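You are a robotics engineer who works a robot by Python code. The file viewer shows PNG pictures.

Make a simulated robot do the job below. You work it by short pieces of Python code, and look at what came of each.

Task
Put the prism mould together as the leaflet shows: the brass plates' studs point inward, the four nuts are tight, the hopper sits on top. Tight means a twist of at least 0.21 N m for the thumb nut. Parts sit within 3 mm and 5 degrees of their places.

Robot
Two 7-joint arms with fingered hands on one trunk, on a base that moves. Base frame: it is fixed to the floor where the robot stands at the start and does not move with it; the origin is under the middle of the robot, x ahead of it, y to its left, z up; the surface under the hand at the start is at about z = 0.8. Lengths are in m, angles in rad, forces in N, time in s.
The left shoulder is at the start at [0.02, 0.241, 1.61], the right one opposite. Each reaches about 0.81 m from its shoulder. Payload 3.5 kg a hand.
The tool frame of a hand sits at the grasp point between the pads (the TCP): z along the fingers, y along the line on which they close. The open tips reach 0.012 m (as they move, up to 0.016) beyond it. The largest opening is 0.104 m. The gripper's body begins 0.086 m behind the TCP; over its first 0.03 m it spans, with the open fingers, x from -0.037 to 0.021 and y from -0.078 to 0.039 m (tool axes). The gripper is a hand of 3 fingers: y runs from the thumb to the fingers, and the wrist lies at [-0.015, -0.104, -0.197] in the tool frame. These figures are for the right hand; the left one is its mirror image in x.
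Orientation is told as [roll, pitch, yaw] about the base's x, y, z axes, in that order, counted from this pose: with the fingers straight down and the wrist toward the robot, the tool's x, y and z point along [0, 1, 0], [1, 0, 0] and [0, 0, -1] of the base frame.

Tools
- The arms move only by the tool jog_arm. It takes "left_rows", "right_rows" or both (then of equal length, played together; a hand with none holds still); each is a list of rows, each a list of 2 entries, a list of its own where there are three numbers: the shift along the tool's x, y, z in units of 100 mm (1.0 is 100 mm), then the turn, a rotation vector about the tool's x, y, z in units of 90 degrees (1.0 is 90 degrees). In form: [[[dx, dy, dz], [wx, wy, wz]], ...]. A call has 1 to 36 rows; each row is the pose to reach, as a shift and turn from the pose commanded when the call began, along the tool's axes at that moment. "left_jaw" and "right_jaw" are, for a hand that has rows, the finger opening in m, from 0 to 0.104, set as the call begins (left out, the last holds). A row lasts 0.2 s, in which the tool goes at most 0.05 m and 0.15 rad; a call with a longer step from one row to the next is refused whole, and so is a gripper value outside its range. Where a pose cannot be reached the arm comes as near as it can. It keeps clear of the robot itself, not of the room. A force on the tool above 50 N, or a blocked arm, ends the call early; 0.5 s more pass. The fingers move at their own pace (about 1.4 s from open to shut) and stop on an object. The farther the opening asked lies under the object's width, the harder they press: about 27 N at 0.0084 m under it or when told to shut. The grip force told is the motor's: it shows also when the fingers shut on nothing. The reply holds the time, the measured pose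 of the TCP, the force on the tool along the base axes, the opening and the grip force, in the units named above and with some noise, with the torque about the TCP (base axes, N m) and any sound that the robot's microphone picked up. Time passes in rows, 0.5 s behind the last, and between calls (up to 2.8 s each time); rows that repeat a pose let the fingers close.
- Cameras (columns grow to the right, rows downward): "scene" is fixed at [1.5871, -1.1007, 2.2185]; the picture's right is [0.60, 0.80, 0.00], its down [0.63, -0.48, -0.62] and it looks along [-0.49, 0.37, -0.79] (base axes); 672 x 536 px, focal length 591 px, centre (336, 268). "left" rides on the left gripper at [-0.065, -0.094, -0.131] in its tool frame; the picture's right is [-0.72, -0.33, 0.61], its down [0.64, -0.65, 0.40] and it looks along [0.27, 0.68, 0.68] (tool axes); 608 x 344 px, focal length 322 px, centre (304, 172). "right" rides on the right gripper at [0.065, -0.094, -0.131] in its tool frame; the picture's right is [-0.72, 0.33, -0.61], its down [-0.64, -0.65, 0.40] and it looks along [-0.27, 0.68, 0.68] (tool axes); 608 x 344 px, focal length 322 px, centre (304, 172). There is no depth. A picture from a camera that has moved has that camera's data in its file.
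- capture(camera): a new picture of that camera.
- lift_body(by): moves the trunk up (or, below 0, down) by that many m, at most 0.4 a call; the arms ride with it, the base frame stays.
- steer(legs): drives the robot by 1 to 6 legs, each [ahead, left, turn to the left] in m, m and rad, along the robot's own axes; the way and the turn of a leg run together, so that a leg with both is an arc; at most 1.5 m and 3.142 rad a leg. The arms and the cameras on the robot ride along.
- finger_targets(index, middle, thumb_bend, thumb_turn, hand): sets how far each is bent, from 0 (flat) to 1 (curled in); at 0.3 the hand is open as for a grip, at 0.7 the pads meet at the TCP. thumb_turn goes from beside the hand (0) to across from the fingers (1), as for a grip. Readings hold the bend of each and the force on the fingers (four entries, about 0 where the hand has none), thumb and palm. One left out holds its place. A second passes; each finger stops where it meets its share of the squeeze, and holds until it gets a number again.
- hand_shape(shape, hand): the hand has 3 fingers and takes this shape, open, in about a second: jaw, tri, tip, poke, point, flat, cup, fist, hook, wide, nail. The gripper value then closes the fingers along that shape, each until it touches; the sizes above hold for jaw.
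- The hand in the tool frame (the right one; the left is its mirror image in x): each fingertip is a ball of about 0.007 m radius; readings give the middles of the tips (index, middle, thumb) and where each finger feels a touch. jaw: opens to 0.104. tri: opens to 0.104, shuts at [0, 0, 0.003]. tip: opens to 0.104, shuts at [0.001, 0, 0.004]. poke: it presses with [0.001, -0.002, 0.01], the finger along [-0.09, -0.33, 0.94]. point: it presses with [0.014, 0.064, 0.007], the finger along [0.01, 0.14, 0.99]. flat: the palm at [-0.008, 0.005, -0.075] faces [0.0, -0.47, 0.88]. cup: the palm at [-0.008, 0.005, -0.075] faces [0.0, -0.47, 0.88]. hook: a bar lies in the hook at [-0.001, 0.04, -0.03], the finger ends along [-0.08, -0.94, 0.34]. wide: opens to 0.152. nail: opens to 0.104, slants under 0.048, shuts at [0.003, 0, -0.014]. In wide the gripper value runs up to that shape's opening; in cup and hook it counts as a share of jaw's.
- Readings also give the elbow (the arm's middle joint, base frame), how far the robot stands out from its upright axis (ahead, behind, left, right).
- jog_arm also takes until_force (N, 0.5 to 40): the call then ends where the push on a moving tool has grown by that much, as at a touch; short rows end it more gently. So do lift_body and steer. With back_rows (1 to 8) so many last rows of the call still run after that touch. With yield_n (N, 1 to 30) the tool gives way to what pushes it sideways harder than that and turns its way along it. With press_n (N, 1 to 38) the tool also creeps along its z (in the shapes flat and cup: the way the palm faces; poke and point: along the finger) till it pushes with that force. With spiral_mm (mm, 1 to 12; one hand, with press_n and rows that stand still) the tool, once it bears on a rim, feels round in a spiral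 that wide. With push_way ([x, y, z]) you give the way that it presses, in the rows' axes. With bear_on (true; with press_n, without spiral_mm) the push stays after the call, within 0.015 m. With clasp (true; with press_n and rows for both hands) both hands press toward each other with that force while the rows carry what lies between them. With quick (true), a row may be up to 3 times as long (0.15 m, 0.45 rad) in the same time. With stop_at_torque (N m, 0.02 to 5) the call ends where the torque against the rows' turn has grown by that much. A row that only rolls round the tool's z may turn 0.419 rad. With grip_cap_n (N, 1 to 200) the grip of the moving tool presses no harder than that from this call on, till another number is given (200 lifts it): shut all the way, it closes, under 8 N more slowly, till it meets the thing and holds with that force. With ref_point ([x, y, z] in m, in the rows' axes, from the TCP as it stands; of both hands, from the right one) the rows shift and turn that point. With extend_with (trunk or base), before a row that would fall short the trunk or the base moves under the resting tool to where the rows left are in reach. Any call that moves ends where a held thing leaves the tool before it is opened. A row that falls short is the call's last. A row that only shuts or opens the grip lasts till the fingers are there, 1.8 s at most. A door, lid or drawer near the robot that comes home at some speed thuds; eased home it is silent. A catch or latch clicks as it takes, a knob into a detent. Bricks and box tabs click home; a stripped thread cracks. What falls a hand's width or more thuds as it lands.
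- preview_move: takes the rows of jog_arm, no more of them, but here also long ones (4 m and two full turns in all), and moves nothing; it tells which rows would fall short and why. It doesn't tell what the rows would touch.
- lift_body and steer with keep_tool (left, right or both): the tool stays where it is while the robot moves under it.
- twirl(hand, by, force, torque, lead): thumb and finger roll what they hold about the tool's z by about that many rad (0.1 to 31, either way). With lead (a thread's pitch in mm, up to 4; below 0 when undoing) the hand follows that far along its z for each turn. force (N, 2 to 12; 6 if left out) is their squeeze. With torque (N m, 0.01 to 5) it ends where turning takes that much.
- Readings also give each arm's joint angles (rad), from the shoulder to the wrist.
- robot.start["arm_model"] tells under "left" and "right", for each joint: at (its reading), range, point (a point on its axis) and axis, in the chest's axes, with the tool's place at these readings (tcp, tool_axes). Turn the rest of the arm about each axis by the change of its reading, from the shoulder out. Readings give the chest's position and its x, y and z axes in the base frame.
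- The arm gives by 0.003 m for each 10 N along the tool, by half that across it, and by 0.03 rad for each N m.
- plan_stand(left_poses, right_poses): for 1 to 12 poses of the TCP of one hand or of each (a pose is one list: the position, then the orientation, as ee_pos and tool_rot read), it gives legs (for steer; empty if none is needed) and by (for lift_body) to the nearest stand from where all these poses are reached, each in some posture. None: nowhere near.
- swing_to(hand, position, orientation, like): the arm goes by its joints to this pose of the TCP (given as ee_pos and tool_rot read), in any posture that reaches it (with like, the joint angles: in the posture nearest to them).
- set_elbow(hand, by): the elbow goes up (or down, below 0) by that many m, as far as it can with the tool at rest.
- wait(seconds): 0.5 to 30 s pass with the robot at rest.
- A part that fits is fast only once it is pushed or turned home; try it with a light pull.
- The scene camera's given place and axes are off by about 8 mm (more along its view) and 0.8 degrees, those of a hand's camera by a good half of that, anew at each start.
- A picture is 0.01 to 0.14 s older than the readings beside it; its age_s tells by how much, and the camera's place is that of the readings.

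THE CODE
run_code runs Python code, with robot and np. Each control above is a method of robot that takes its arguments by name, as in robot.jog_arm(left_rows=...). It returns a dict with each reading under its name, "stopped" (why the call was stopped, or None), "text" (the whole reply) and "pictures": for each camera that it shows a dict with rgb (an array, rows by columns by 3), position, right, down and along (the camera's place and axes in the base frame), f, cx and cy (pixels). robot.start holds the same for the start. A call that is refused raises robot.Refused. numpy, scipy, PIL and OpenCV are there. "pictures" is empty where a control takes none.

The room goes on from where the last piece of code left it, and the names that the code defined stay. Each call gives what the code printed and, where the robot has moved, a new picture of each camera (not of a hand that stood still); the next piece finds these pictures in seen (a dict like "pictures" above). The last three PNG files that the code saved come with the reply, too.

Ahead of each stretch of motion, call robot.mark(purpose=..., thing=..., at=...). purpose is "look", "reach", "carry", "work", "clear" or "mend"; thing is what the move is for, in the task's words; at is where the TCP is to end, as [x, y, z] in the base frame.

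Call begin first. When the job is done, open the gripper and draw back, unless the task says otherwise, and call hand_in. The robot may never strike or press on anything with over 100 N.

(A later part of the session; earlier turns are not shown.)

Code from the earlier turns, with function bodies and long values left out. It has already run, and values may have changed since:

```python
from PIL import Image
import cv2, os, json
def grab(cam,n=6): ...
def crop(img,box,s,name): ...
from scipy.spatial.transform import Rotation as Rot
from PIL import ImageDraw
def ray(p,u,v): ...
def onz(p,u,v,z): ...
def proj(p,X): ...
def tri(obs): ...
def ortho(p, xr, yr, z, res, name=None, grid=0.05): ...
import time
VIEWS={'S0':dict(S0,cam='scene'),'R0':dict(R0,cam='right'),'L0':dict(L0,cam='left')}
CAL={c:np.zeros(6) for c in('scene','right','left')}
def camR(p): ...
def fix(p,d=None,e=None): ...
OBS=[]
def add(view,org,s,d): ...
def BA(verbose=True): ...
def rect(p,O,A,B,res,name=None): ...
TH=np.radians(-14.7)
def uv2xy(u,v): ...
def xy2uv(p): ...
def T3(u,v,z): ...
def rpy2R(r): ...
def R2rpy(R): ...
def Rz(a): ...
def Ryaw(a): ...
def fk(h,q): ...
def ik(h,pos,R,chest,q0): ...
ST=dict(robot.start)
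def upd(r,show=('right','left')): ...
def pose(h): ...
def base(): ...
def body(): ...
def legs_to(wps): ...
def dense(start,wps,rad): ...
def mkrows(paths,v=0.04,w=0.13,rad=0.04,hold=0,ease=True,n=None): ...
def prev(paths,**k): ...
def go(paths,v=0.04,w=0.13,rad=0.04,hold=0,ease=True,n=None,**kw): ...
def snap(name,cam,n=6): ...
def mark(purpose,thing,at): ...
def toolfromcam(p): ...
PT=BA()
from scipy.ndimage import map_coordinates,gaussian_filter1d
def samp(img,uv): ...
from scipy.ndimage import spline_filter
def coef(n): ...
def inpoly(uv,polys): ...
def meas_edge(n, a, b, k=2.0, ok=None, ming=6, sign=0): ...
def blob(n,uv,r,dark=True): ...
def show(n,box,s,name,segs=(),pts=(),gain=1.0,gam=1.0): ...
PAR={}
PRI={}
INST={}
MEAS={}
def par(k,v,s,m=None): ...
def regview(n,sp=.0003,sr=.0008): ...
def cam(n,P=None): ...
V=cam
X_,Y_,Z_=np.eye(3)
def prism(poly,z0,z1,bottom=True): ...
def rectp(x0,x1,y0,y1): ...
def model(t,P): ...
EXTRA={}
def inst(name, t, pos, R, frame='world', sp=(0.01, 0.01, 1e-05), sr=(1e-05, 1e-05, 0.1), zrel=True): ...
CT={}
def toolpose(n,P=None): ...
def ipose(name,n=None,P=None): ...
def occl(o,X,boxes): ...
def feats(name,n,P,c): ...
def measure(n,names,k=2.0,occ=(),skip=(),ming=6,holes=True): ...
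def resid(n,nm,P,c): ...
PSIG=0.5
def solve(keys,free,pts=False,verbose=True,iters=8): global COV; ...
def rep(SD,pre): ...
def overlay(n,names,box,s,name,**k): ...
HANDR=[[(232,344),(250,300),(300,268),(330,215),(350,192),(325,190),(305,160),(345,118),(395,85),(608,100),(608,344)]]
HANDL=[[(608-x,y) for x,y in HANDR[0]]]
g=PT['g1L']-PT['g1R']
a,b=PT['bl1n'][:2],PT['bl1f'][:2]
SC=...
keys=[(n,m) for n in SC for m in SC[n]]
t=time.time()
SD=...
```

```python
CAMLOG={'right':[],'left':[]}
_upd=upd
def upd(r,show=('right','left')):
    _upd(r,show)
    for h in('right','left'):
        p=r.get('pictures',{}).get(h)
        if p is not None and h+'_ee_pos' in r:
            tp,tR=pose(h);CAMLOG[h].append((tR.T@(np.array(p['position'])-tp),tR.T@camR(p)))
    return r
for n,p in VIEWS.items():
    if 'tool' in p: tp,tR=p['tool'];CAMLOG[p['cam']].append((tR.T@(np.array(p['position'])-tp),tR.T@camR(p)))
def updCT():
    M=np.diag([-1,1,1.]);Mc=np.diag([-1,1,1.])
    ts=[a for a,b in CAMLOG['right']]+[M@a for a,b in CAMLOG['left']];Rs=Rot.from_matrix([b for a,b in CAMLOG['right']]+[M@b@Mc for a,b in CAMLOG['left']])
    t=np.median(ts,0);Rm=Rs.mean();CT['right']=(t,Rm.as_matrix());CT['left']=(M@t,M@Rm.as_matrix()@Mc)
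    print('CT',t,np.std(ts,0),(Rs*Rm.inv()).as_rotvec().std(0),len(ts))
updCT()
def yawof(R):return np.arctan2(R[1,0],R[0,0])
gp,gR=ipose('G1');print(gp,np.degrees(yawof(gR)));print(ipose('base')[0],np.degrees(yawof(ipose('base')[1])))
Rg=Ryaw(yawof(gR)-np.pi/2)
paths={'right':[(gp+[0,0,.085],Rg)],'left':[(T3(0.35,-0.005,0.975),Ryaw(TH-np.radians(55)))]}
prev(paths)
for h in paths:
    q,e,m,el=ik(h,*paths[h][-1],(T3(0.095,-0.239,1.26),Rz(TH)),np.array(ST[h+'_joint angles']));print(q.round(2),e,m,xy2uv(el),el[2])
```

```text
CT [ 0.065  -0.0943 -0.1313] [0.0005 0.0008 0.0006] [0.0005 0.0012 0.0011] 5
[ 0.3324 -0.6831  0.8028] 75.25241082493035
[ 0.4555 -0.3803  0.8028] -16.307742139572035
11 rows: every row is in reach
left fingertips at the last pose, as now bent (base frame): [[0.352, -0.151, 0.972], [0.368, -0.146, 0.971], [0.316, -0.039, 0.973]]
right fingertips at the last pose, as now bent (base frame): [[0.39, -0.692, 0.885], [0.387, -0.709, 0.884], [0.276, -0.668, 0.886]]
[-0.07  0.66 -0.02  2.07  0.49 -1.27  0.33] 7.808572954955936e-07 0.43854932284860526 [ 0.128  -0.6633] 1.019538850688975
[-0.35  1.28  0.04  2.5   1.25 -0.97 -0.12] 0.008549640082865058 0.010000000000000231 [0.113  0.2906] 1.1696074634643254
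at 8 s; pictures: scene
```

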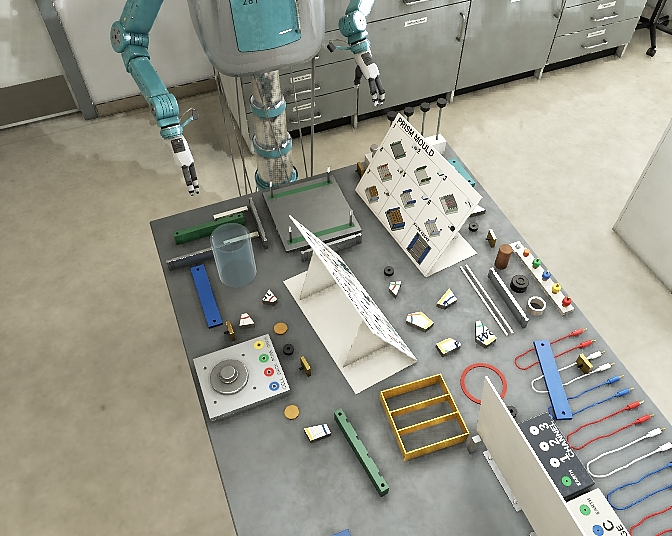

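```python
paths={'right':[(gp+[0,0,.085],Rg)],'left':[(T3(0.23,0.19,0.96),Ryaw(TH-np.radians(15)))]}
for h in paths:
    q,e,m,el=ik(h,*paths[h][-1],(T3(0.095,-0.239,1.29),Rz(TH)),np.array(ST[h+'_joint angles']));print(q.round(2),e,m,xy2uv(el),el[2])
go(paths,right_jaw=0.046)
snap('R3','right');regview('R3');snap('L2','left');regview('L2')
r=upd(robot.lift_body(by=-0.18,keep_tool='both'));body()
```

```text
[-0.09  0.62 -0.04  2.    0.45 -1.19  0.3 ] 6.270343319356945e-07 0.508339731954857 [ 0.121  -0.6538] 1.0422911689528553
[-1.14  0.36  1.01  2.39  1.37 -1.07 -0.63] 4.984925251784076e-06 0.010000000000106146 [-0.1277  0.1301] 1.1621469208731061
t=9.8 stopped=None
 right: pos [ 0.3341 -0.6833  0.8893] uv [ 0.4966 -0.5762] rpy° [  0.11   0.   -14.95] F [0.5, 0.8, -0.6] T [-0.01, 0.01, -0.01] w 0.045 gf 0.0 ff [0.0, 0.1, 0.1, 0.0, 0.1, 0.0]
 left: pos [0.2716 0.1234 0.9591] uv [0.2314 0.1883] rpy° [ -0.11   0.29 -29.56] F [0.2, -0.2, -0.6] T [0.01, 0.02, 0.01] w 0.1038 gf 0.1 ff [0.0, 0.0, 0.0, 0.0, 0.1, 0.1]
 extra {"left joints allow a turn about the tool's z of": [0.0, -1.222], "right joints allow a turn about the tool's z of": [0.873, -1.396]}
t=11.8 stopped=None
 right: pos [ 0.3334 -0.6847  0.889 ] uv [ 0.4962 -0.5777] rpy° [  0.11   0.   -14.95] F [-0.8, -0.6, -0.7] T [0.0, 0.02, 0.01] w 0.0466 gf 0.1 ff [0.0, 0.0, 0.1, 0.0, 0.0, 0.0]
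 left: pos [0.2706 0.1237 0.9604] uv [0.2304 0.1883] rpy° [ -0.17   0.29 -29.39] F [-0.1, 0.0, -0.4] T [0.01, 0.02, -0.01] w 0.1038 gf 0.1 ff [0.0, 0.0, 0.1, 0.0, 0.0, 0.0]
 extra {'left hand out of reach, approached as far as the arm can': 'row 1'}
base uv [ 0.0829 -0.238 ] hd -15.18 chest [ 0.0809 -0.2395] 1.4718 [[0.966, -0.2582, -0.0095], [0.2582, 0.9661, 0.0], [0.0092, -0.0025, 1.0]] out [0.484, 0.24, 0.564, 0.425] trunk [-0.564, 0.19]
  right q [0.026, 0.428, -0.211, 1.316, 0.356, -0.627, 0.134] elbow [ 0.1332 -0.5965] 1.1957
  left q [-1.155, 0.99, 0.148, 1.883, 0.614, -0.082, 0.182] elbow [-0.0325  0.2573] 1.3816
at 12 s; pictures: scene, right, left
```

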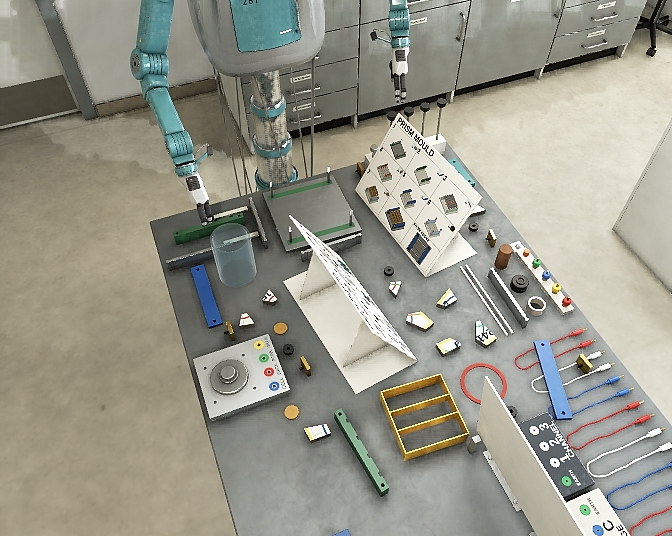

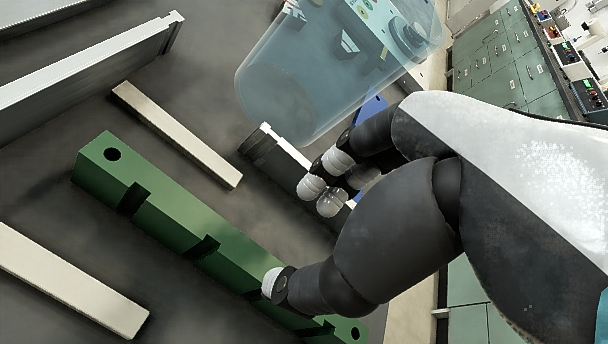

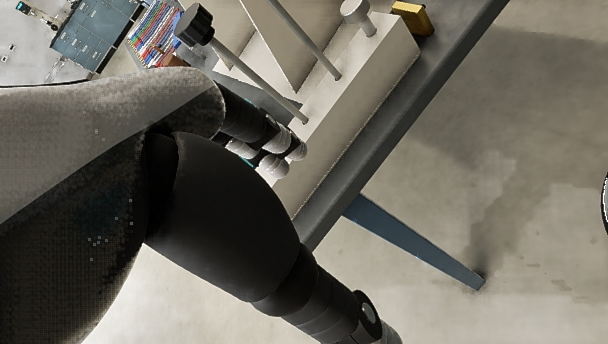

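```python
snap('R4','right');regview('R4')
HR46=[[(255,285),(268,262),(318,255),(335,222),(315,215),(292,190),(320,145),(395,85),(608,100),(608,344),(450,344),(450,275),(380,312),(335,322),(285,315)]]
VIEWS['R3']['mask']=HR46;VIEWS['R4']['mask']=HR46;VIEWS['L2']['mask']=HANDL
SC['R3']=['G1','D1','D2'];SC['R4']=['G1','D1','D2'];SC['L2']=['B1']
for n in('R3','R4','L2'):
    measure(n,SC[n],4);solve([(n,m) for m in SC[n]],[f'v.{n}.']);measure(n,SC[n],2)
def allkeys():return [(n,m) for n in SC for m in SC[n]]
for k in(2,1.5):
    SD=solve(allkeys(),['d.','c.','o.','v.'],pts=True,verbose=k<2)
    for n in('R3','R4','L2'):measure(n,SC[n],k)
rep(SD,['d.']);rep(SD,['c.']);rep(SD,['v.R3','v.R4','v.L2'])
updCT()
c=cam('R4');tp,tR=toolpose('R4');print(tp,pose('right')[0],VIEWS['R4']['tips'])
segs=[]
for tip in VIEWS['R4']['tips']:
    X=tp+tR@tip;w=X-c['position'];w/=np.linalg.norm(w);a=np.cross(w,Z_);a/=np.linalg.norm(a);b=np.cross(w,a)
    q=proj(c,X+.007*(np.outer(np.cos(np.linspace(0,6.283,25)),a)+np.outer(np.sin(np.linspace(0,6.283,25)),b)));segs+=list(zip(q[:-1],q[1:]))
show('R4',(240,130,400,320),7,'a.png',segs,gam=.7);overlay('R4',SC['R4'],(0,0,400,344),3.5,'b.png',gam=.6)
gp,gR=ipose('G1');print(tR.T@(gp-tp),np.degrees(Rot.from_matrix(tR.T@gR@np.diag([1,-1,-1])).as_rotvec()))
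```

```text
R3:G1 n57 med0.45 out6 | R3:D1 n20 med0.60 out3 | R3:D2 n19 med0.43 out0
R4:G1 n56 med0.33 out5 | R4:D1 n22 med0.61 out4 | R4:D2 n20 med0.54 out3
L2:B1 n11 med0.91 out0
R0:base n26 med0.39 out0 | R0:B1 n10 med0.40 out0 | L0:base n21 med0.35 out0 | L0:B1 n9 med0.15 out0 | L1:base n15 med0.39 out0 | L1:B1 n9 med0.32 out0 | R1:base n13 med0.36 out0 | R1:G1 n43 med0.24 out0 | R1:D1 n23 med0.39 out1 | R1:D2 n22 med0.29 out0 | R1:U1 n11 med0.83 out0 | R2:base n2 med0.37 out0 | R2:G1 n46 med0.22 out0 | R2:D1 n35 med0.35 out1 | R2:D2 n19 med0.43 out1 | R3:G1 n57 med0.28 out3 | R3:D1 n20 med0.34 out1 | R3:D2 n23 med0.40 out1 | R4:G1 n59 med0.28 out3 | R4:D1 n22 med0.23 out0 | R4:D2 n22 med0.42 out2 | L2:B1 n11 med0.43 out0 | R0:pts n42 med0.21 out0 | S0:pts n42 med0.19 out0 | L0:pts n34 med0.21 out0 | R1:pts n26 med0.10 out0
d.zt=802.95±1.77, d.Lw=221.19±0.32, d.Ww=19.84±0.07, d.Hw=40.12±0.16, d.Hs=197.47±0.27, d.Pw=49.93±0.07, d.Sw=10.69±0.07, d.Sd=4.90±0.08, d.Ld=195.64±0.36, d.Wd=9.91±0.06, d.Hd=39.41±0.13, d.G0=78.58±0.18, d.G1=90.38±0.18, d.Gd=1.98±0.07, d.Lb=268.54±0.46, d.Wb=249.54±0.35, d.Hb=13.01±0.53, d.Ps=207.83±0.36, d.Pr=3.77±0.08, d.Lk=42.24±0.34, d.Wk=9.83±0.14, d.Hk=38.80±0.38, d.Lu=224.45±2.06, d.Wu=38.67±0.51, d.Hu=6.08±1.16, d.Ou=0.27±0.32, d.Ws=20.10±0.16, d.Ls=221.64±0.46, d.Tr=3.94±0.13
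c.scene.0=-2.37±4.99, c.scene.1=2.84±5.32, c.scene.2=18.91±4.27, c.scene.3=4.83±2.86, c.scene.4=-12.39±2.76, c.scene.5=-7.10±2.94, c.right.0=1.30±1.48, c.right.1=-0.26±1.52, c.right.2=-6.19±1.42, c.right.3=-0.31±1.24, c.right.4=-7.02±1.23, c.right.5=2.66±1.34, c.left.0=-3.96±1.55, c.left.1=4.65±1.35, c.left.2=7.36±1.65, c.left.3=-0.98±2.08, c.left.4=-6.38±2.35, c.left.5=10.69±1.78
v.R3.0=-0.10±0.20, v.R3.1=-0.25±0.21, v.R3.2=0.11±0.20, v.R3.3=-0.49±0.60, v.R3.4=-0.02±0.63, v.R3.5=-0.66±0.51, v.L2.2=0.12±0.29, v.L2.3=-0.08±0.77, v.L2.4=-0.52±0.77, v.R4.0=0.60±0.20, v.R4.1=0.46±0.21, v.R4.2=-0.23±0.20, v.R4.3=0.25±0.60, v.R4.4=-0.60±0.64, v.R4.5=0.57±0.51
CT [ 0.065  -0.0943 -0.1313] [0.0005 0.0008 0.0006] [0.0005 0.0012 0.0011] 5
[ 0.3337 -0.6835  0.8889] [ 0.3334 -0.6847  0.889 ] [[ 0.0059  0.0298  0.0036]
 [-0.0104  0.0304  0.0032]
 [-0.0002 -0.0315  0.003 ]]
[ 0.0029 -0.0045  0.086 ] [-0.0106 -0.0535 -0.1955]
at 12 s; pictures: a.png, b.png
```

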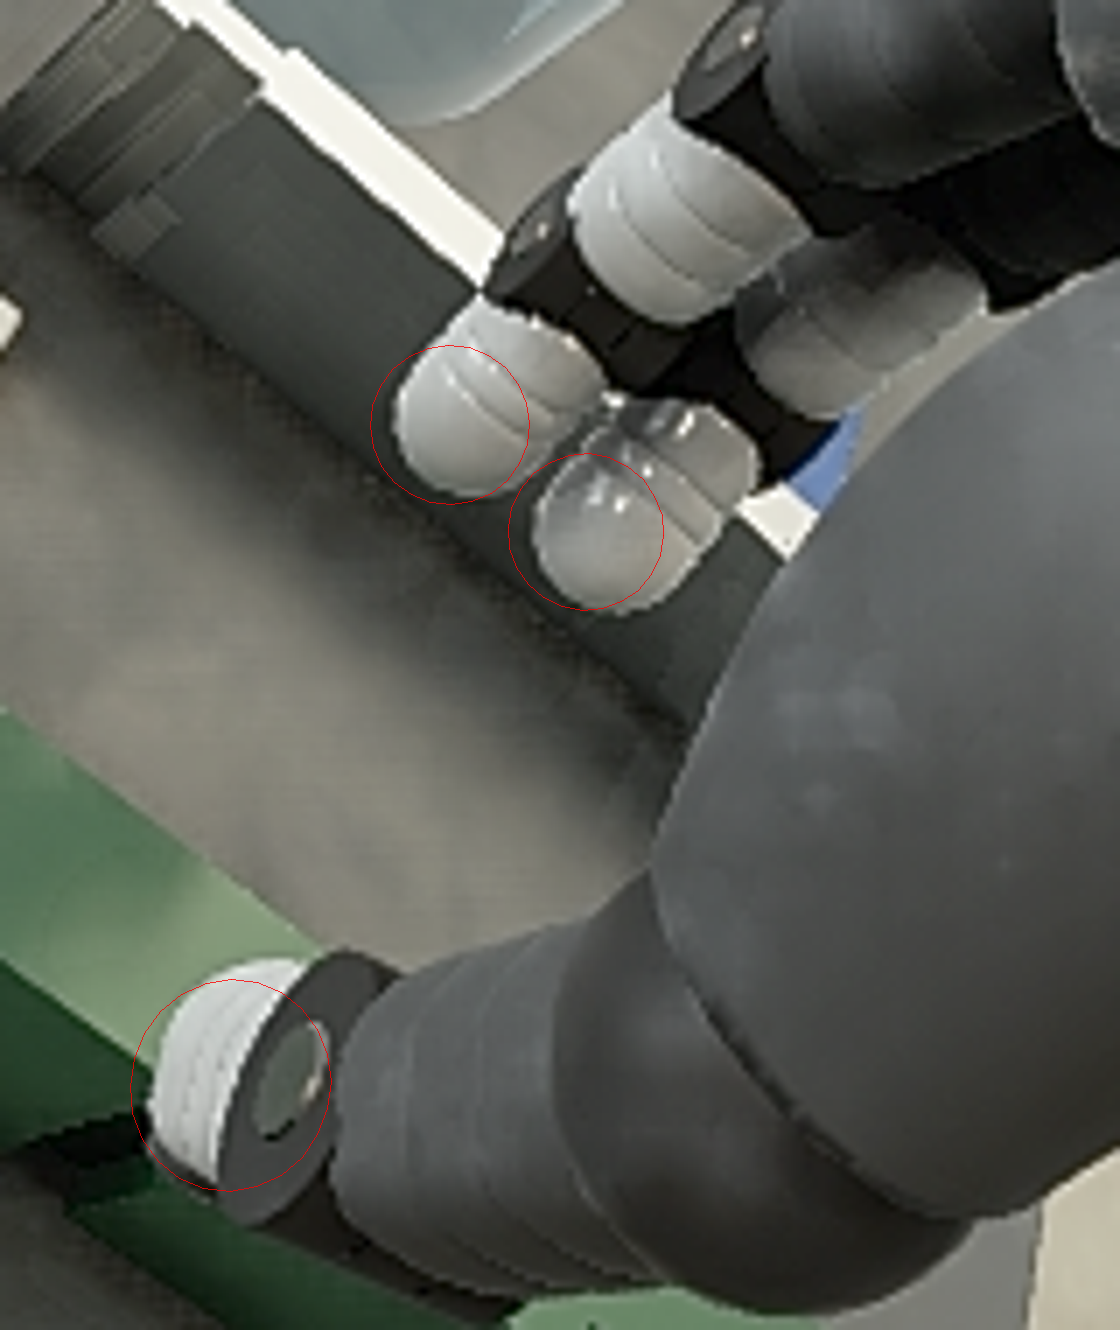

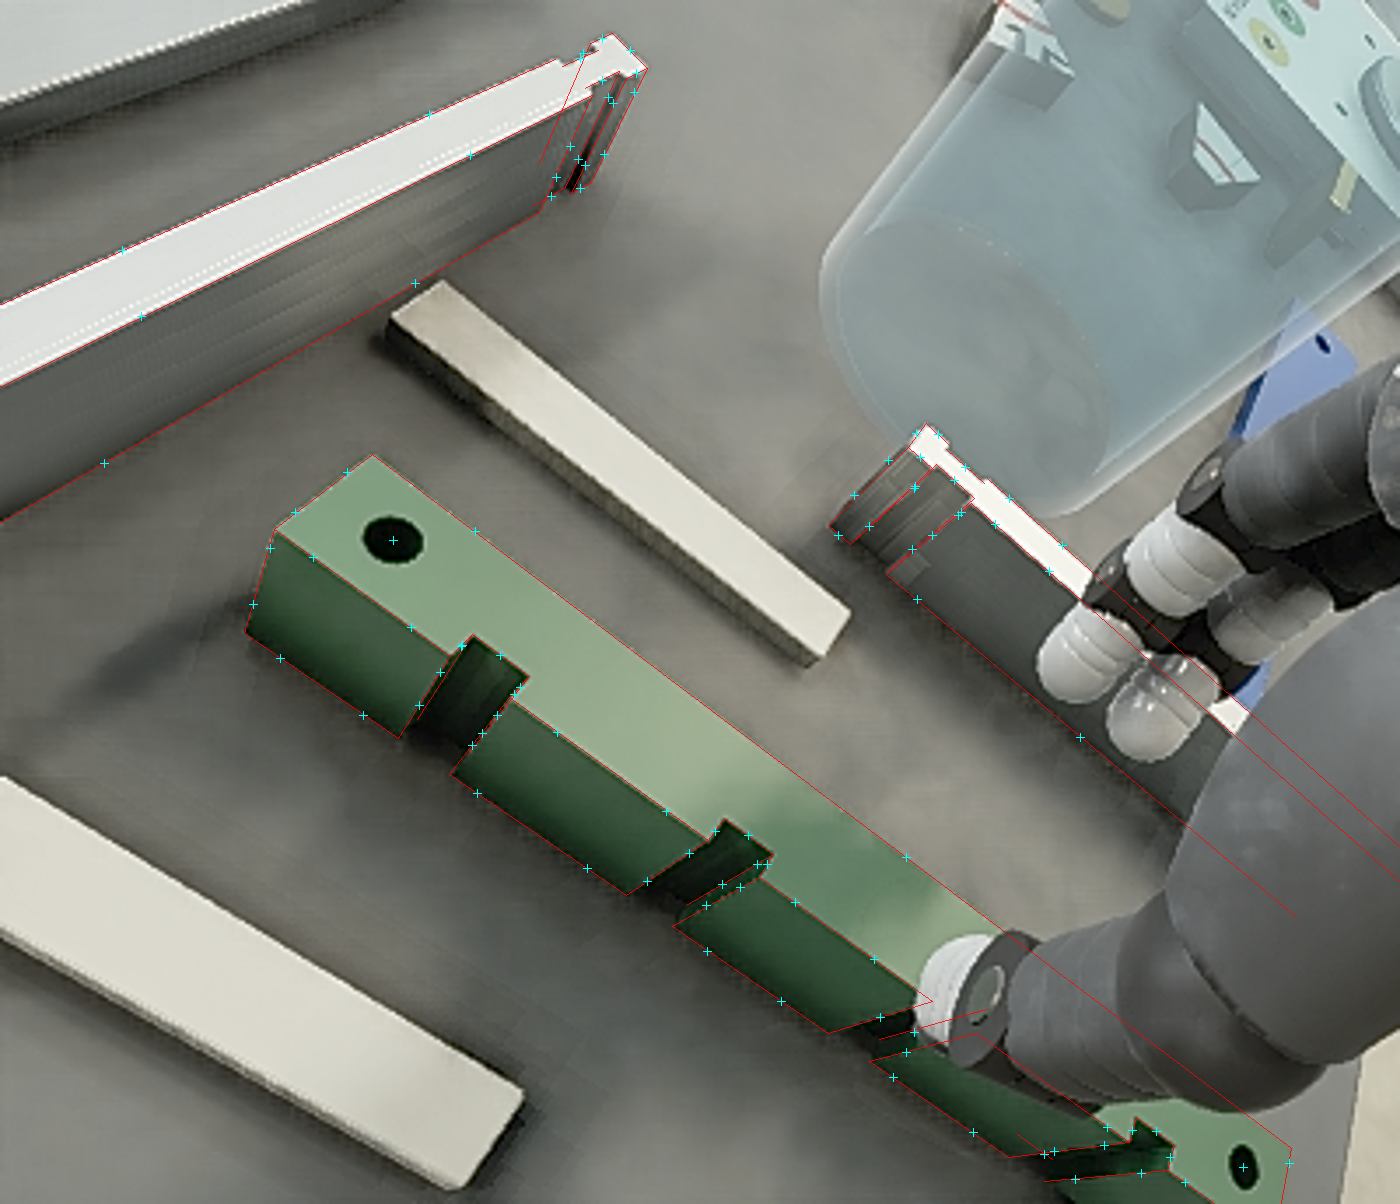

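```python
par('d.tipr',.0072,.0004)
TIPM={}
def meas_tips(n,rng,k=4):
    c=cam(n);tp,tR=toolpose(n);M=[]
    for j,(a0,a1) in rng.items():
        X=tp+tR@VIEWS[n]['tips'][j];uv=proj(c,X);rp=PAR['d.tipr']*c['f']/np.linalg.norm(X-c['position'])
        for a in np.radians(np.linspace(a0,a1,7)):
            s=np.arange(-k,k+.01,.125);g=0
            for da in(-.08,0,.08):
                d=np.array([np.cos(a+da),np.sin(a+da)]);I=samp(coef(n),uv+(rp+s)[:,None]*d);g=g+gaussian_filter1d(I,4,axis=0,order=1,mode='nearest')
            g=np.linalg.norm(g,axis=1);i=g.argmax()
            if 0<i<len(s)-1:M.append((j,*(uv+(rp+s[i])*np.array([np.cos(a),np.sin(a)]))))
    TIPM[n]=np.array(M);MEAS[n,'tips']=None
    for j in rng:
        for i in range(3):
            if f'v.{n}.t{j}{i}' not in PAR:par(f'v.{n}.t{j}{i}',0,.0004)
_resid=resid
def resid(n,nm,P,c):
    if nm!='tips':return _resid(n,nm,P,c)
    tp,tR=toolpose(n,P);r=[]
    for j,u,v in TIPM[n]:
        j=int(j);o,d=ray(c,u,v);X=tp+tR@(VIEWS[n]['tips'][j]+[P[f'v.{n}.t{j}{i}'] for i in range(3)]);r.append((np.linalg.norm(np.cross(X-o,d))-P['d.tipr'])/.00025)
    return np.array(r)
INST['tips']=dict(t=None,frame='tool')
VIEWS['R0']['tips']=np.array(robot.start['right_fingertips']);VIEWS['L0']['tips']=np.array(robot.start['left_fingertips'])
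TK=[]
for it in range(2):
    for n in('R3','R4'):meas_tips(n,{0:(70,200),1:(60,200),2:(170,280)},4.5 if it==0 else 2)
    meas_tips('R2',{0:(80,200),1:(60,190)},4.5 if it==0 else 2)
    meas_tips('L1',{0:(-20,100),1:(-10,120)},4.5 if it==0 else 2)
    TK=[(n,'tips') for n in TIPM]
    SD=solve(allkeys()+TK,['d.','c.','o.','v.'],pts=True,verbose=it==1)
rep(SD,['d.']);rep(SD,['c.'])
def tipov(n,box,s,name):
    c=cam(n);tp,tR=toolpose(n);segs=[]
    for tip in VIEWS[n]['tips']:
        X=tp+tR@tip;w=X-c['position'];w/=np.linalg.norm(w);a=np.cross(w,Z_);a/=np.linalg.norm(a);b=np.cross(w,a)
        q=proj(c,X+PAR['d.tipr']*(np.outer(np.cos(np.linspace(0,6.283,25)),a)+np.outer(np.sin(np.linspace(0,6.283,25)),b)));segs+=list(zip(q[:-1],q[1:]))
    show(n,box,s,name,segs,TIPM[n][:,1:] if n in TIPM else (),gam=.7)
tipov('R4',(240,160,380,310),6,'a.png');tipov('L1',(240,120,330,200),8,'b.png')
def rel(name,n):
    tp,tR=toolpose(n);p,R=ipose(name,n);return tR.T@(p-tp),tR.T@R
p,R=rel('G1','R4');print(p,np.degrees(Rot.from_matrix(R@np.diag([1,-1,-1])).as_rotvec()))
```

```text
R0:base n26 med0.42 out0 | R0:B1 n10 med0.37 out0 | L0:base n21 med0.38 out0 | L0:B1 n9 med0.16 out0 | L1:base n15 med0.39 out0 | L1:B1 n9 med0.36 out0 | R1:base n13 med0.32 out0 | R1:G1 n43 med0.24 out0 | R1:D1 n23 med0.36 out1 | R1:D2 n22 med0.30 out0 | R1:U1 n11 med0.82 out0 | R2:base n2 med0.37 out0 | R2:G1 n46 med0.20 out0 | R2:D1 n35 med0.35 out1 | R2:D2 n19 med0.42 out1 | R3:G1 n54 med0.27 out0 | R3:D1 n19 med0.34 out0 | R3:D2 n22 med0.37 out0 | R4:G1 n57 med0.27 out0 | R4:D1 n22 med0.27 out0 | R4:D2 n22 med0.42 out2 | L2:B1 n11 med0.52 out0 | R3:tips n21 med0.38 out2 | R4:tips n21 med0.28 out0 | R2:tips n14 med0.19 out0 | L1:tips n14 med0.85 out2 | R0:pts n42 med0.20 out0 | S0:pts n42 med0.23 out0 |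 L0:pts n34 med0.20 out0 | R1:pts n26 med0.10 out0
d.zt=799.85±0.72, d.Lw=221.13±0.29, d.Ww=19.84±0.07, d.Hw=40.11±0.15, d.Hs=197.40±0.24, d.Pw=49.91±0.07, d.Sw=10.66±0.07, d.Sd=4.89±0.08, d.Ld=195.55±0.35, d.Wd=9.90±0.06, d.Hd=39.41±0.13, d.G0=78.55±0.17, d.G1=90.35±0.18, d.Gd=1.96±0.07, d.Lb=268.44±0.42, d.Wb=249.49±0.32, d.Hb=13.09±0.50, d.Ps=207.77±0.33, d.Pr=3.77±0.08, d.Lk=42.20±0.34, d.Wk=9.82±0.14, d.Hk=38.88±0.36, d.Lu=224.41±2.06, d.Wu=38.67±0.51, d.Hu=5.99±1.15, d.Ou=0.27±0.32, d.Ws=20.09±0.16, d.Ls=221.57±0.44, d.Tr=3.94±0.13, d.tipr=7.16±0.09
c.scene.0=-1.98±4.94, c.scene.1=3.29±5.31, c.scene.2=21.74±3.81, c.scene.3=4.20±2.82, c.scene.4=-12.13±2.72, c.scene.5=-7.17±2.73, c.right.0=-1.16±0.27, c.right.1=0.19±0.29, c.right.2=-3.99±0.71, c.right.3=-0.36±1.16, c.right.4=-7.26±1.12, c.right.5=2.65±0.99, c.left.0=-3.22±0.57, c.left.1=5.59±0.52, c.left.2=9.85±1.06, c.left.3=-1.95±1.89, c.left.4=-5.69±2.10, c.left.5=11.47±1.24
[ 0.0038 -0.0042  0.0891] [-0.012  -0.0561 -0.1923]
at 12 s; pictures: a.png, b.png
```

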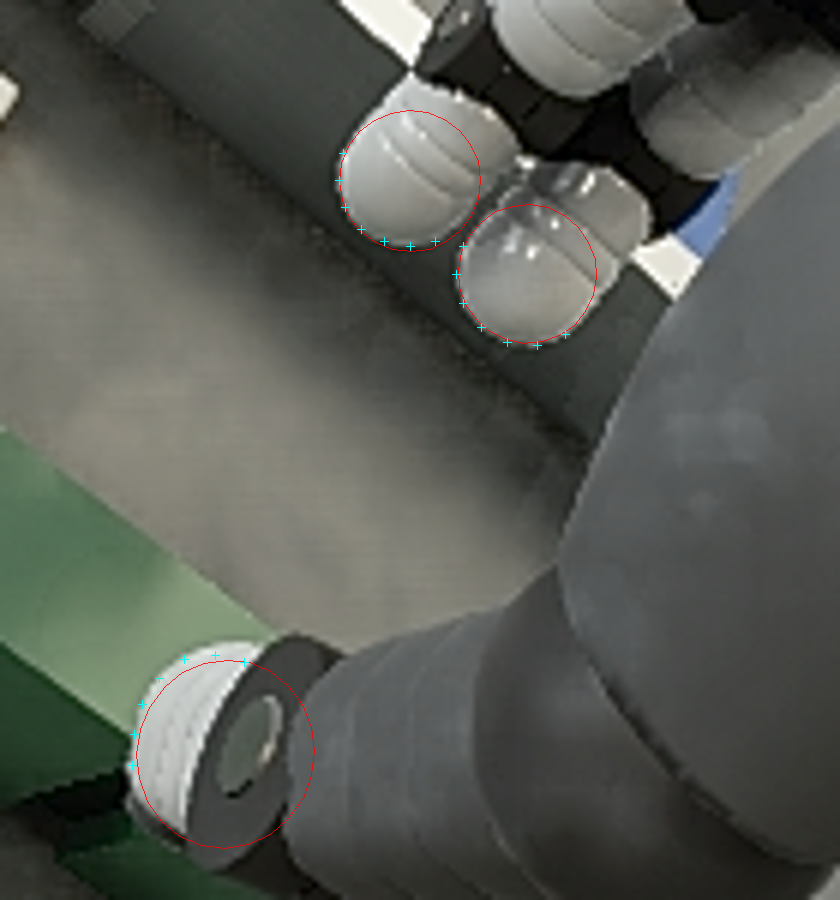

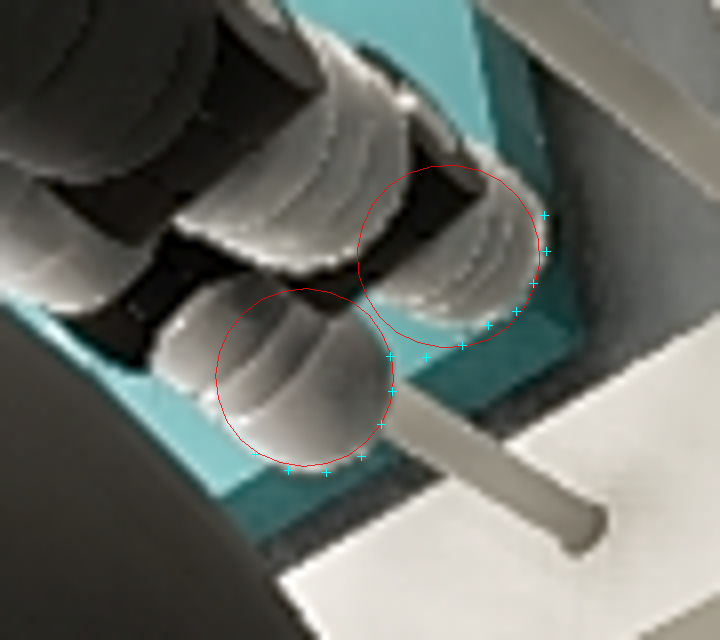

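```python
PRI['d.Pw']=(.05,.00003);PRI['d.Hw']=(.04,.0001)
for c in('right','left'):PRI[f'c.{c}.2']=(0,.006)
SD=solve(allkeys()+TK,['d.','c.','o.','v.'],pts=True,verbose=False);rep(SD,['d.','c.r','c.l'])
def target(n,name,gp,gR):
    # pose to command so that the tool comes to lie at (gp,gR) in the object's frame, counted from the pose at picture n
    h=VIEWS[n]['cam'];p,R=rel(name,n);p0,R0=pose(h);return p0+R0@(p+R@np.array(gp)),R0@R@gR
FLIP=np.diag([1,-1,-1.])
T=target('R4','G1',[0.001,-0.0005,0.027],FLIP);print(T[0],np.degrees(R2rpy(T[1])))
r=prev({'right':[T]},v=0.02)
if 'every row' in r['text']:
    go({'right':[(T[0]+[0,0,.03],T[1]),T]},v=0.02)
    r=upd(robot.jog_arm(right_rows=[[[0,0,0],[0,0,0]]]*2,right_jaw=0.0),['right']);print(r['text'])
```

```text
d.zt=799.39±0.64, d.Lw=221.41±0.19, d.Ww=19.87±0.07, d.Hw=40.05±0.08, d.Hs=197.66±0.15, d.Pw=49.99±0.03, d.Sw=10.68±0.06, d.Sd=4.90±0.08, d.Ld=195.77±0.31, d.Wd=9.91±0.06, d.Hd=39.45±0.12, d.G0=78.64±0.16, d.G1=90.45±0.17, d.Gd=1.96±0.07, d.Lb=268.63±0.41, d.Wb=249.68±0.29, d.Hb=13.07±0.48, d.Ps=207.92±0.33, d.Pr=3.77±0.08, d.Lk=42.21±0.34, d.Wk=9.82±0.14, d.Hk=38.87±0.35, d.Lu=224.54±2.06, d.Wu=38.69±0.51, d.Hu=6.06±1.15, d.Ou=0.27±0.32, c.right.0=-1.27±0.26, c.right.1=0.22±0.29, c.right.2=-3.65±0.72, c.right.3=-0.35±1.10, c.right.4=-6.67±1.06, c.right.5=2.99±0.97, c.left.0=-3.46±0.57, c.left.1=5.77±0.52, c.left.2=11.04±1.10, c.left.3=-1.28±1.88, c.left.4=-4.68±2.12, c.left.5=10.98±1.23, d.Ws=20.11±0.16, d.Ls=221.74±0.41, d.Tr=3.94±0.13, d.tipr=7.16±0.09
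[ 0.3314 -0.6792  0.8265] [  0.0619  -0.0085 -14.781 ]
5 rows: every row is in reach
right fingertips at the last pose, as now bent (base frame): [[0.362, -0.68, 0.823], [0.358, -0.696, 0.824], [0.302, -0.67, 0.824]]
t=13.1 stopped=None
 right: pos [ 0.3314 -0.6767  0.8259] uv [ 0.4923 -0.5705] rpy° [  0.     0.11 -14.38] F [1.0, 0.8, -0.3] T [-0.01, 0.02, 0.02] w 0.0466 gf 0.1 ff [0.0, 0.0, 0.1, 0.0, 0.0, 0.1]
 extra {"right joints allow a turn about the tool's z of": [0.698, 0.0]}
t=15.3 stopped=None
 right: pos [ 0.3311 -0.6791  0.827 ] uv [ 0.4926 -0.5729] rpy° [ -0.11   0.   -14.67] F [-0.1, -2.8, -0.2] T [-0.01, 0.0, -0.2] w 0.0137 gf 26.9 ff [20.6, 7.2, 0.0, 0.0, 27.2, 0.0]
 extra {'left_mean force': [-0.09, 0.25, -0.06], 'right_mean force': [0.02, -0.36, 0.07], 'right_touch': [[0.0107, 0.0092, 0.0045], [-0.0102, 0.0087, 0.0032], [0.0021, -0.0116, 0.0025]], "right joints allow a turn about the tool's z of": [0.698, 0.0]}
time_s: 15.3
left_ee_pos: [0.2707, 0.1233, 0.9605]
left_tool_rot: [0.001, 0.007, -0.514]
left_wrist_force: [0.2, 0.0, -0.5]
left_mean force: [-0.09, 0.25, -0.06]
left_torque: [0.01, -0.03, 0.02]
left_grip_width: 0.1038
left_finger_force: 0.1
left_shape: jaw
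left_bend: [0.3, 0.3, 0.3, 0.97]
left_finger forces: [0.0, 0.0, 0.0, 0.0, 0.0, 0.1]
left_fingertips: [[-0.0056, 0.0576, 0.0038], [0.0104, 0.0594, 0.0042], [-0.0007, -0.0591, 0.0019]]
left_joint angles: [-1.155, 0.99, 0.148, 1.883, 0.614, -0.082, 0.183]
left_elbow: [0.0339, 0.2571, 1.3816]
right_ee_pos: [0.3311, -0.6791, 0.827]
right_tool_rot: [-0.002, 0.0, -0.256]
right_wrist_force: [-0.1, -2.8, -0.2]
right_mean force: [0.02, -0.36, 0.07]
right_torque: [-0.01, 0.0, -0.2]
right_grip_width: 0.0137
right_finger_force: 26.9
right_shape: jaw
right_bend: [0.65, 0.66, 0.64, 1.0]
right_finger forces: [20.6, 7.2, 0.0, 0.0, 27.2, 0.0]
right_fingertips: [[0.0116, 0.0128, 0.004], [-0.0099, 0.0146, 0.0026], [0.0022, -0.0146, 0.0029]]
right_touch: [[0.0107, 0.0092, 0.0045], [-0.0102, 0.0087, 0.0032], [0.0021, -0.0116, 0.0025]]
right_joint angles: [0.14, 0.361, -0.298, 0.948, 0.424, -0.374, 0.038]
right_elbow: [0.0095, -0.6014, 1.1915]
right joints allow a turn about the tool's z of: [0.698, 0.0]
trunk travel left (down, up): [-0.564, 0.19]
robot x, y, heading: [0.0198, -0.2513, -0.265]
stands out: [0.47, 0.24, 0.564, 0.407]
chest position: [0.0187, -0.252, 1.4708]
chest axes: [[0.966, -0.2583, -0.0097], [0.2583, 0.9661, 0.0003], [0.0092, -0.0028, 1.0]]
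at 15 s; pictures: scene, right
```

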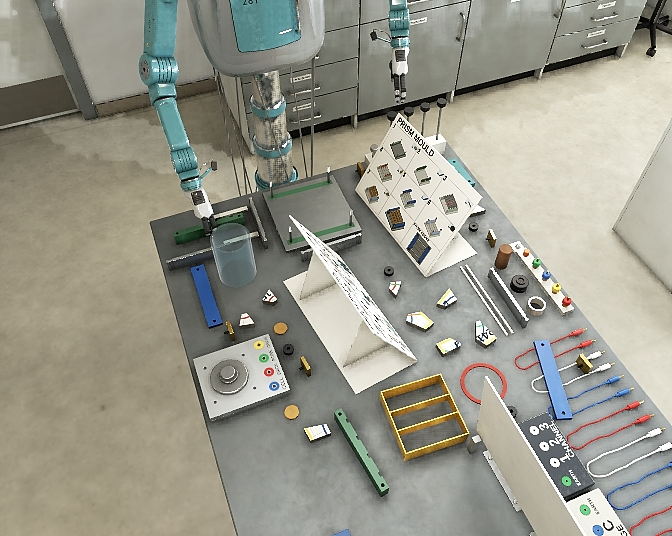

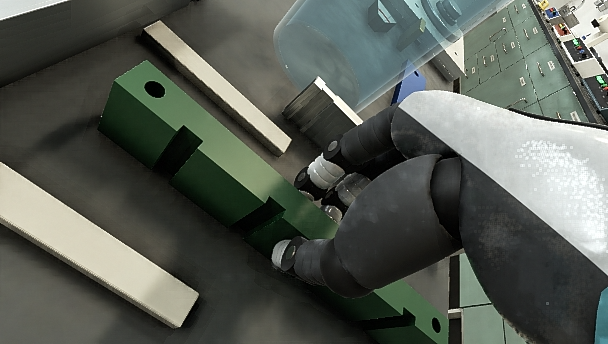

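```python
print('knobs',[ (xy2uv(X),X[2]) for X in [tri([(cam('S0'),340+312/6,90+148/6),(cam('L0'),250+408/4,618/4)])[0],tri([(cam('S0'),340+413/6,90+122/6),(cam('L0'),250+235/4,722/4)])[0]]])
snap('R5','right');regview('R5')
p0,R0_=pose('right')
bp,bR=ipose('base');mark('carry','green end wall',bp+bR@[.104,0,.04])
paths={'right':[(p0+[0,0,.04],R0_),(p0+[0,0,.105],R0_)],'left':[(T3(0.30,0.18,1.06),Ryaw(TH-.2)),(T3(0.41,0.13,1.14),Ryaw(TH-.1)),(T3(0.54,0.03,1.15),Ryaw(TH))]}
r=prev(paths)
if 'every row' in r['text']:
    go(paths);body()
```

```text
knobs [(array([0.4158, 0.081 ]), np.float64(1.015253787689574)), (array([0.4154, 0.1411]), np.float64(1.0145837937264974))]
13 rows: every row is in reach
left fingertips at the last pose, as now bent (base frame): [[0.582, -0.128, 1.149], [0.588, -0.112, 1.148], [0.471, -0.092, 1.15]]
right fingertips at the last pose, as now bent (base frame): [[0.347, -0.67, 0.928], [0.343, -0.691, 0.929], [0.318, -0.672, 0.929]]
t=19.1 stopped=None
 right: pos [ 0.3318 -0.6788  0.9315] uv [ 0.4932 -0.5724] rpy° [ -0.4    0.   -14.67] F [0.7, -1.3, -12.6] T [-0.02, -0.04, -0.01] w 0.0127 gf 27.3 ff [15.0, 9.9, 0.0, 0.1, 24.2, 0.1]
 left: pos [ 0.5272 -0.1064  1.152 ] uv [0.5369 0.0309] rpy° [  0.06  -0.17 -15.07] F [-0.3, -0.2, 0.8] T [-0.02, 0.03, 0.0] w 0.1039 gf 0.1 ff [0.1, 0.0, 0.1, 0.0, 0.0, 0.1]
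 extra {'right_touch': [[0.0077, 0.0087, 0.0033], [-0.0098, 0.0112, 0.0036], [0.001, -0.011, 0.0024]], "left joints allow a turn about the tool's z of": [3.491, -1.571], "right joints allow a turn about the tool's z of": [0.873, -1.745]}
base uv [ 0.083  -0.2379] hd -15.18 chest [ 0.0832 -0.2397] 1.4698 [[0.966, -0.2582, -0.0104], [0.2582, 0.9661, 0.0005], [0.0099, -0.0032, 0.9999]] out [0.533, 0.24, 0.481, 0.435] trunk [-0.564, 0.19]
  right q [-0.031, 0.459, -0.168, 1.532, 0.332, -0.782, 0.182] elbow [ 0.1197 -0.6092] 1.1942
  left q [0.311, 0.613, -0.293, 2.042, 0.433, -1.489, 0.489] elbow [0.2039 0.1669] 1.2375
at 19 s; pictures: scene, right, left
```

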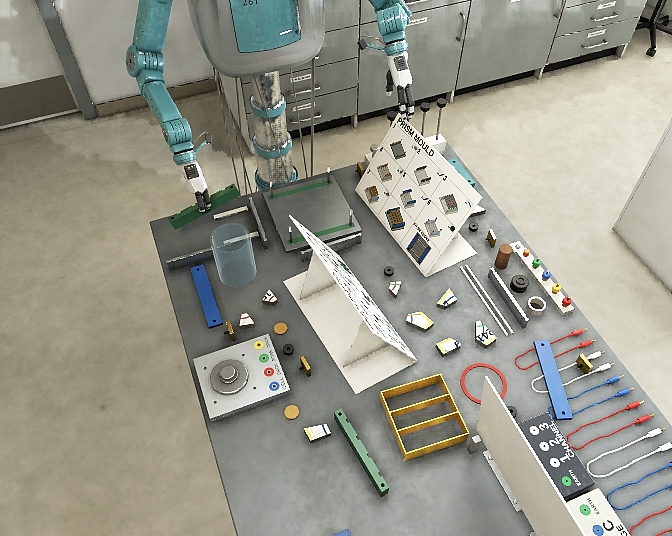

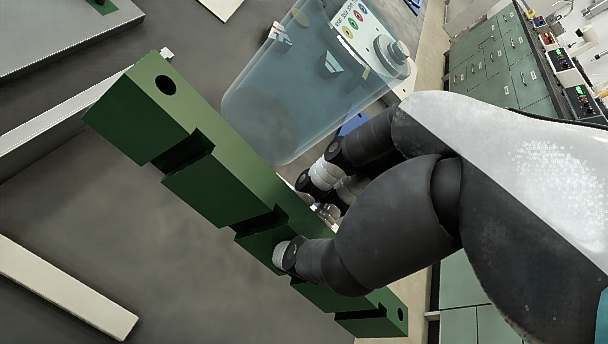

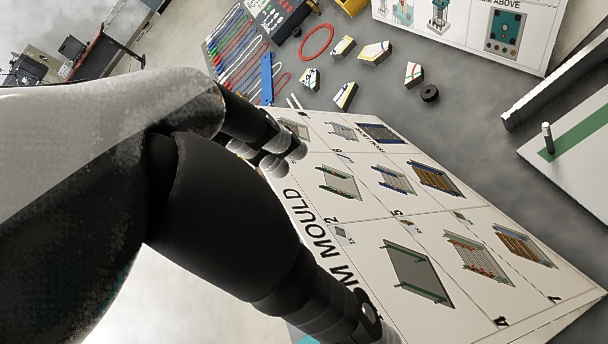

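```python
snap('R6','right');regview('R6');snap('L3','left',8);regview('L3');VIEWS['L3']['mask']=HANDL
HR20=[[(268,250),(282,233),(332,232),(312,205),(292,190),(298,168),(325,138),(395,85),(608,100),(608,344),(445,344),(445,262),(395,285),(345,302),(325,288),(275,275)]]
VIEWS['R5']['mask']=HR20;VIEWS['R6']['mask']=HR20
show('R6',(60,30,430,344),4,'a.png',gam=.6)
show('L3',(270,90,608,344),4,'b.png',gam=.9)
show('L3',(190,0,450,120),5,'c.png',gam=.9)
print(VIEWS['R6']['position'],ST['right_fingertips'])
```

```text
[ 0.2568 -0.5919  1.062 ] [[0.0085, 0.0112, 0.004], [-0.0103, 0.0154, 0.0038], [0.0011, -0.015, 0.0035]]
at 19 s; pictures: a.png, b.png, c.png
```

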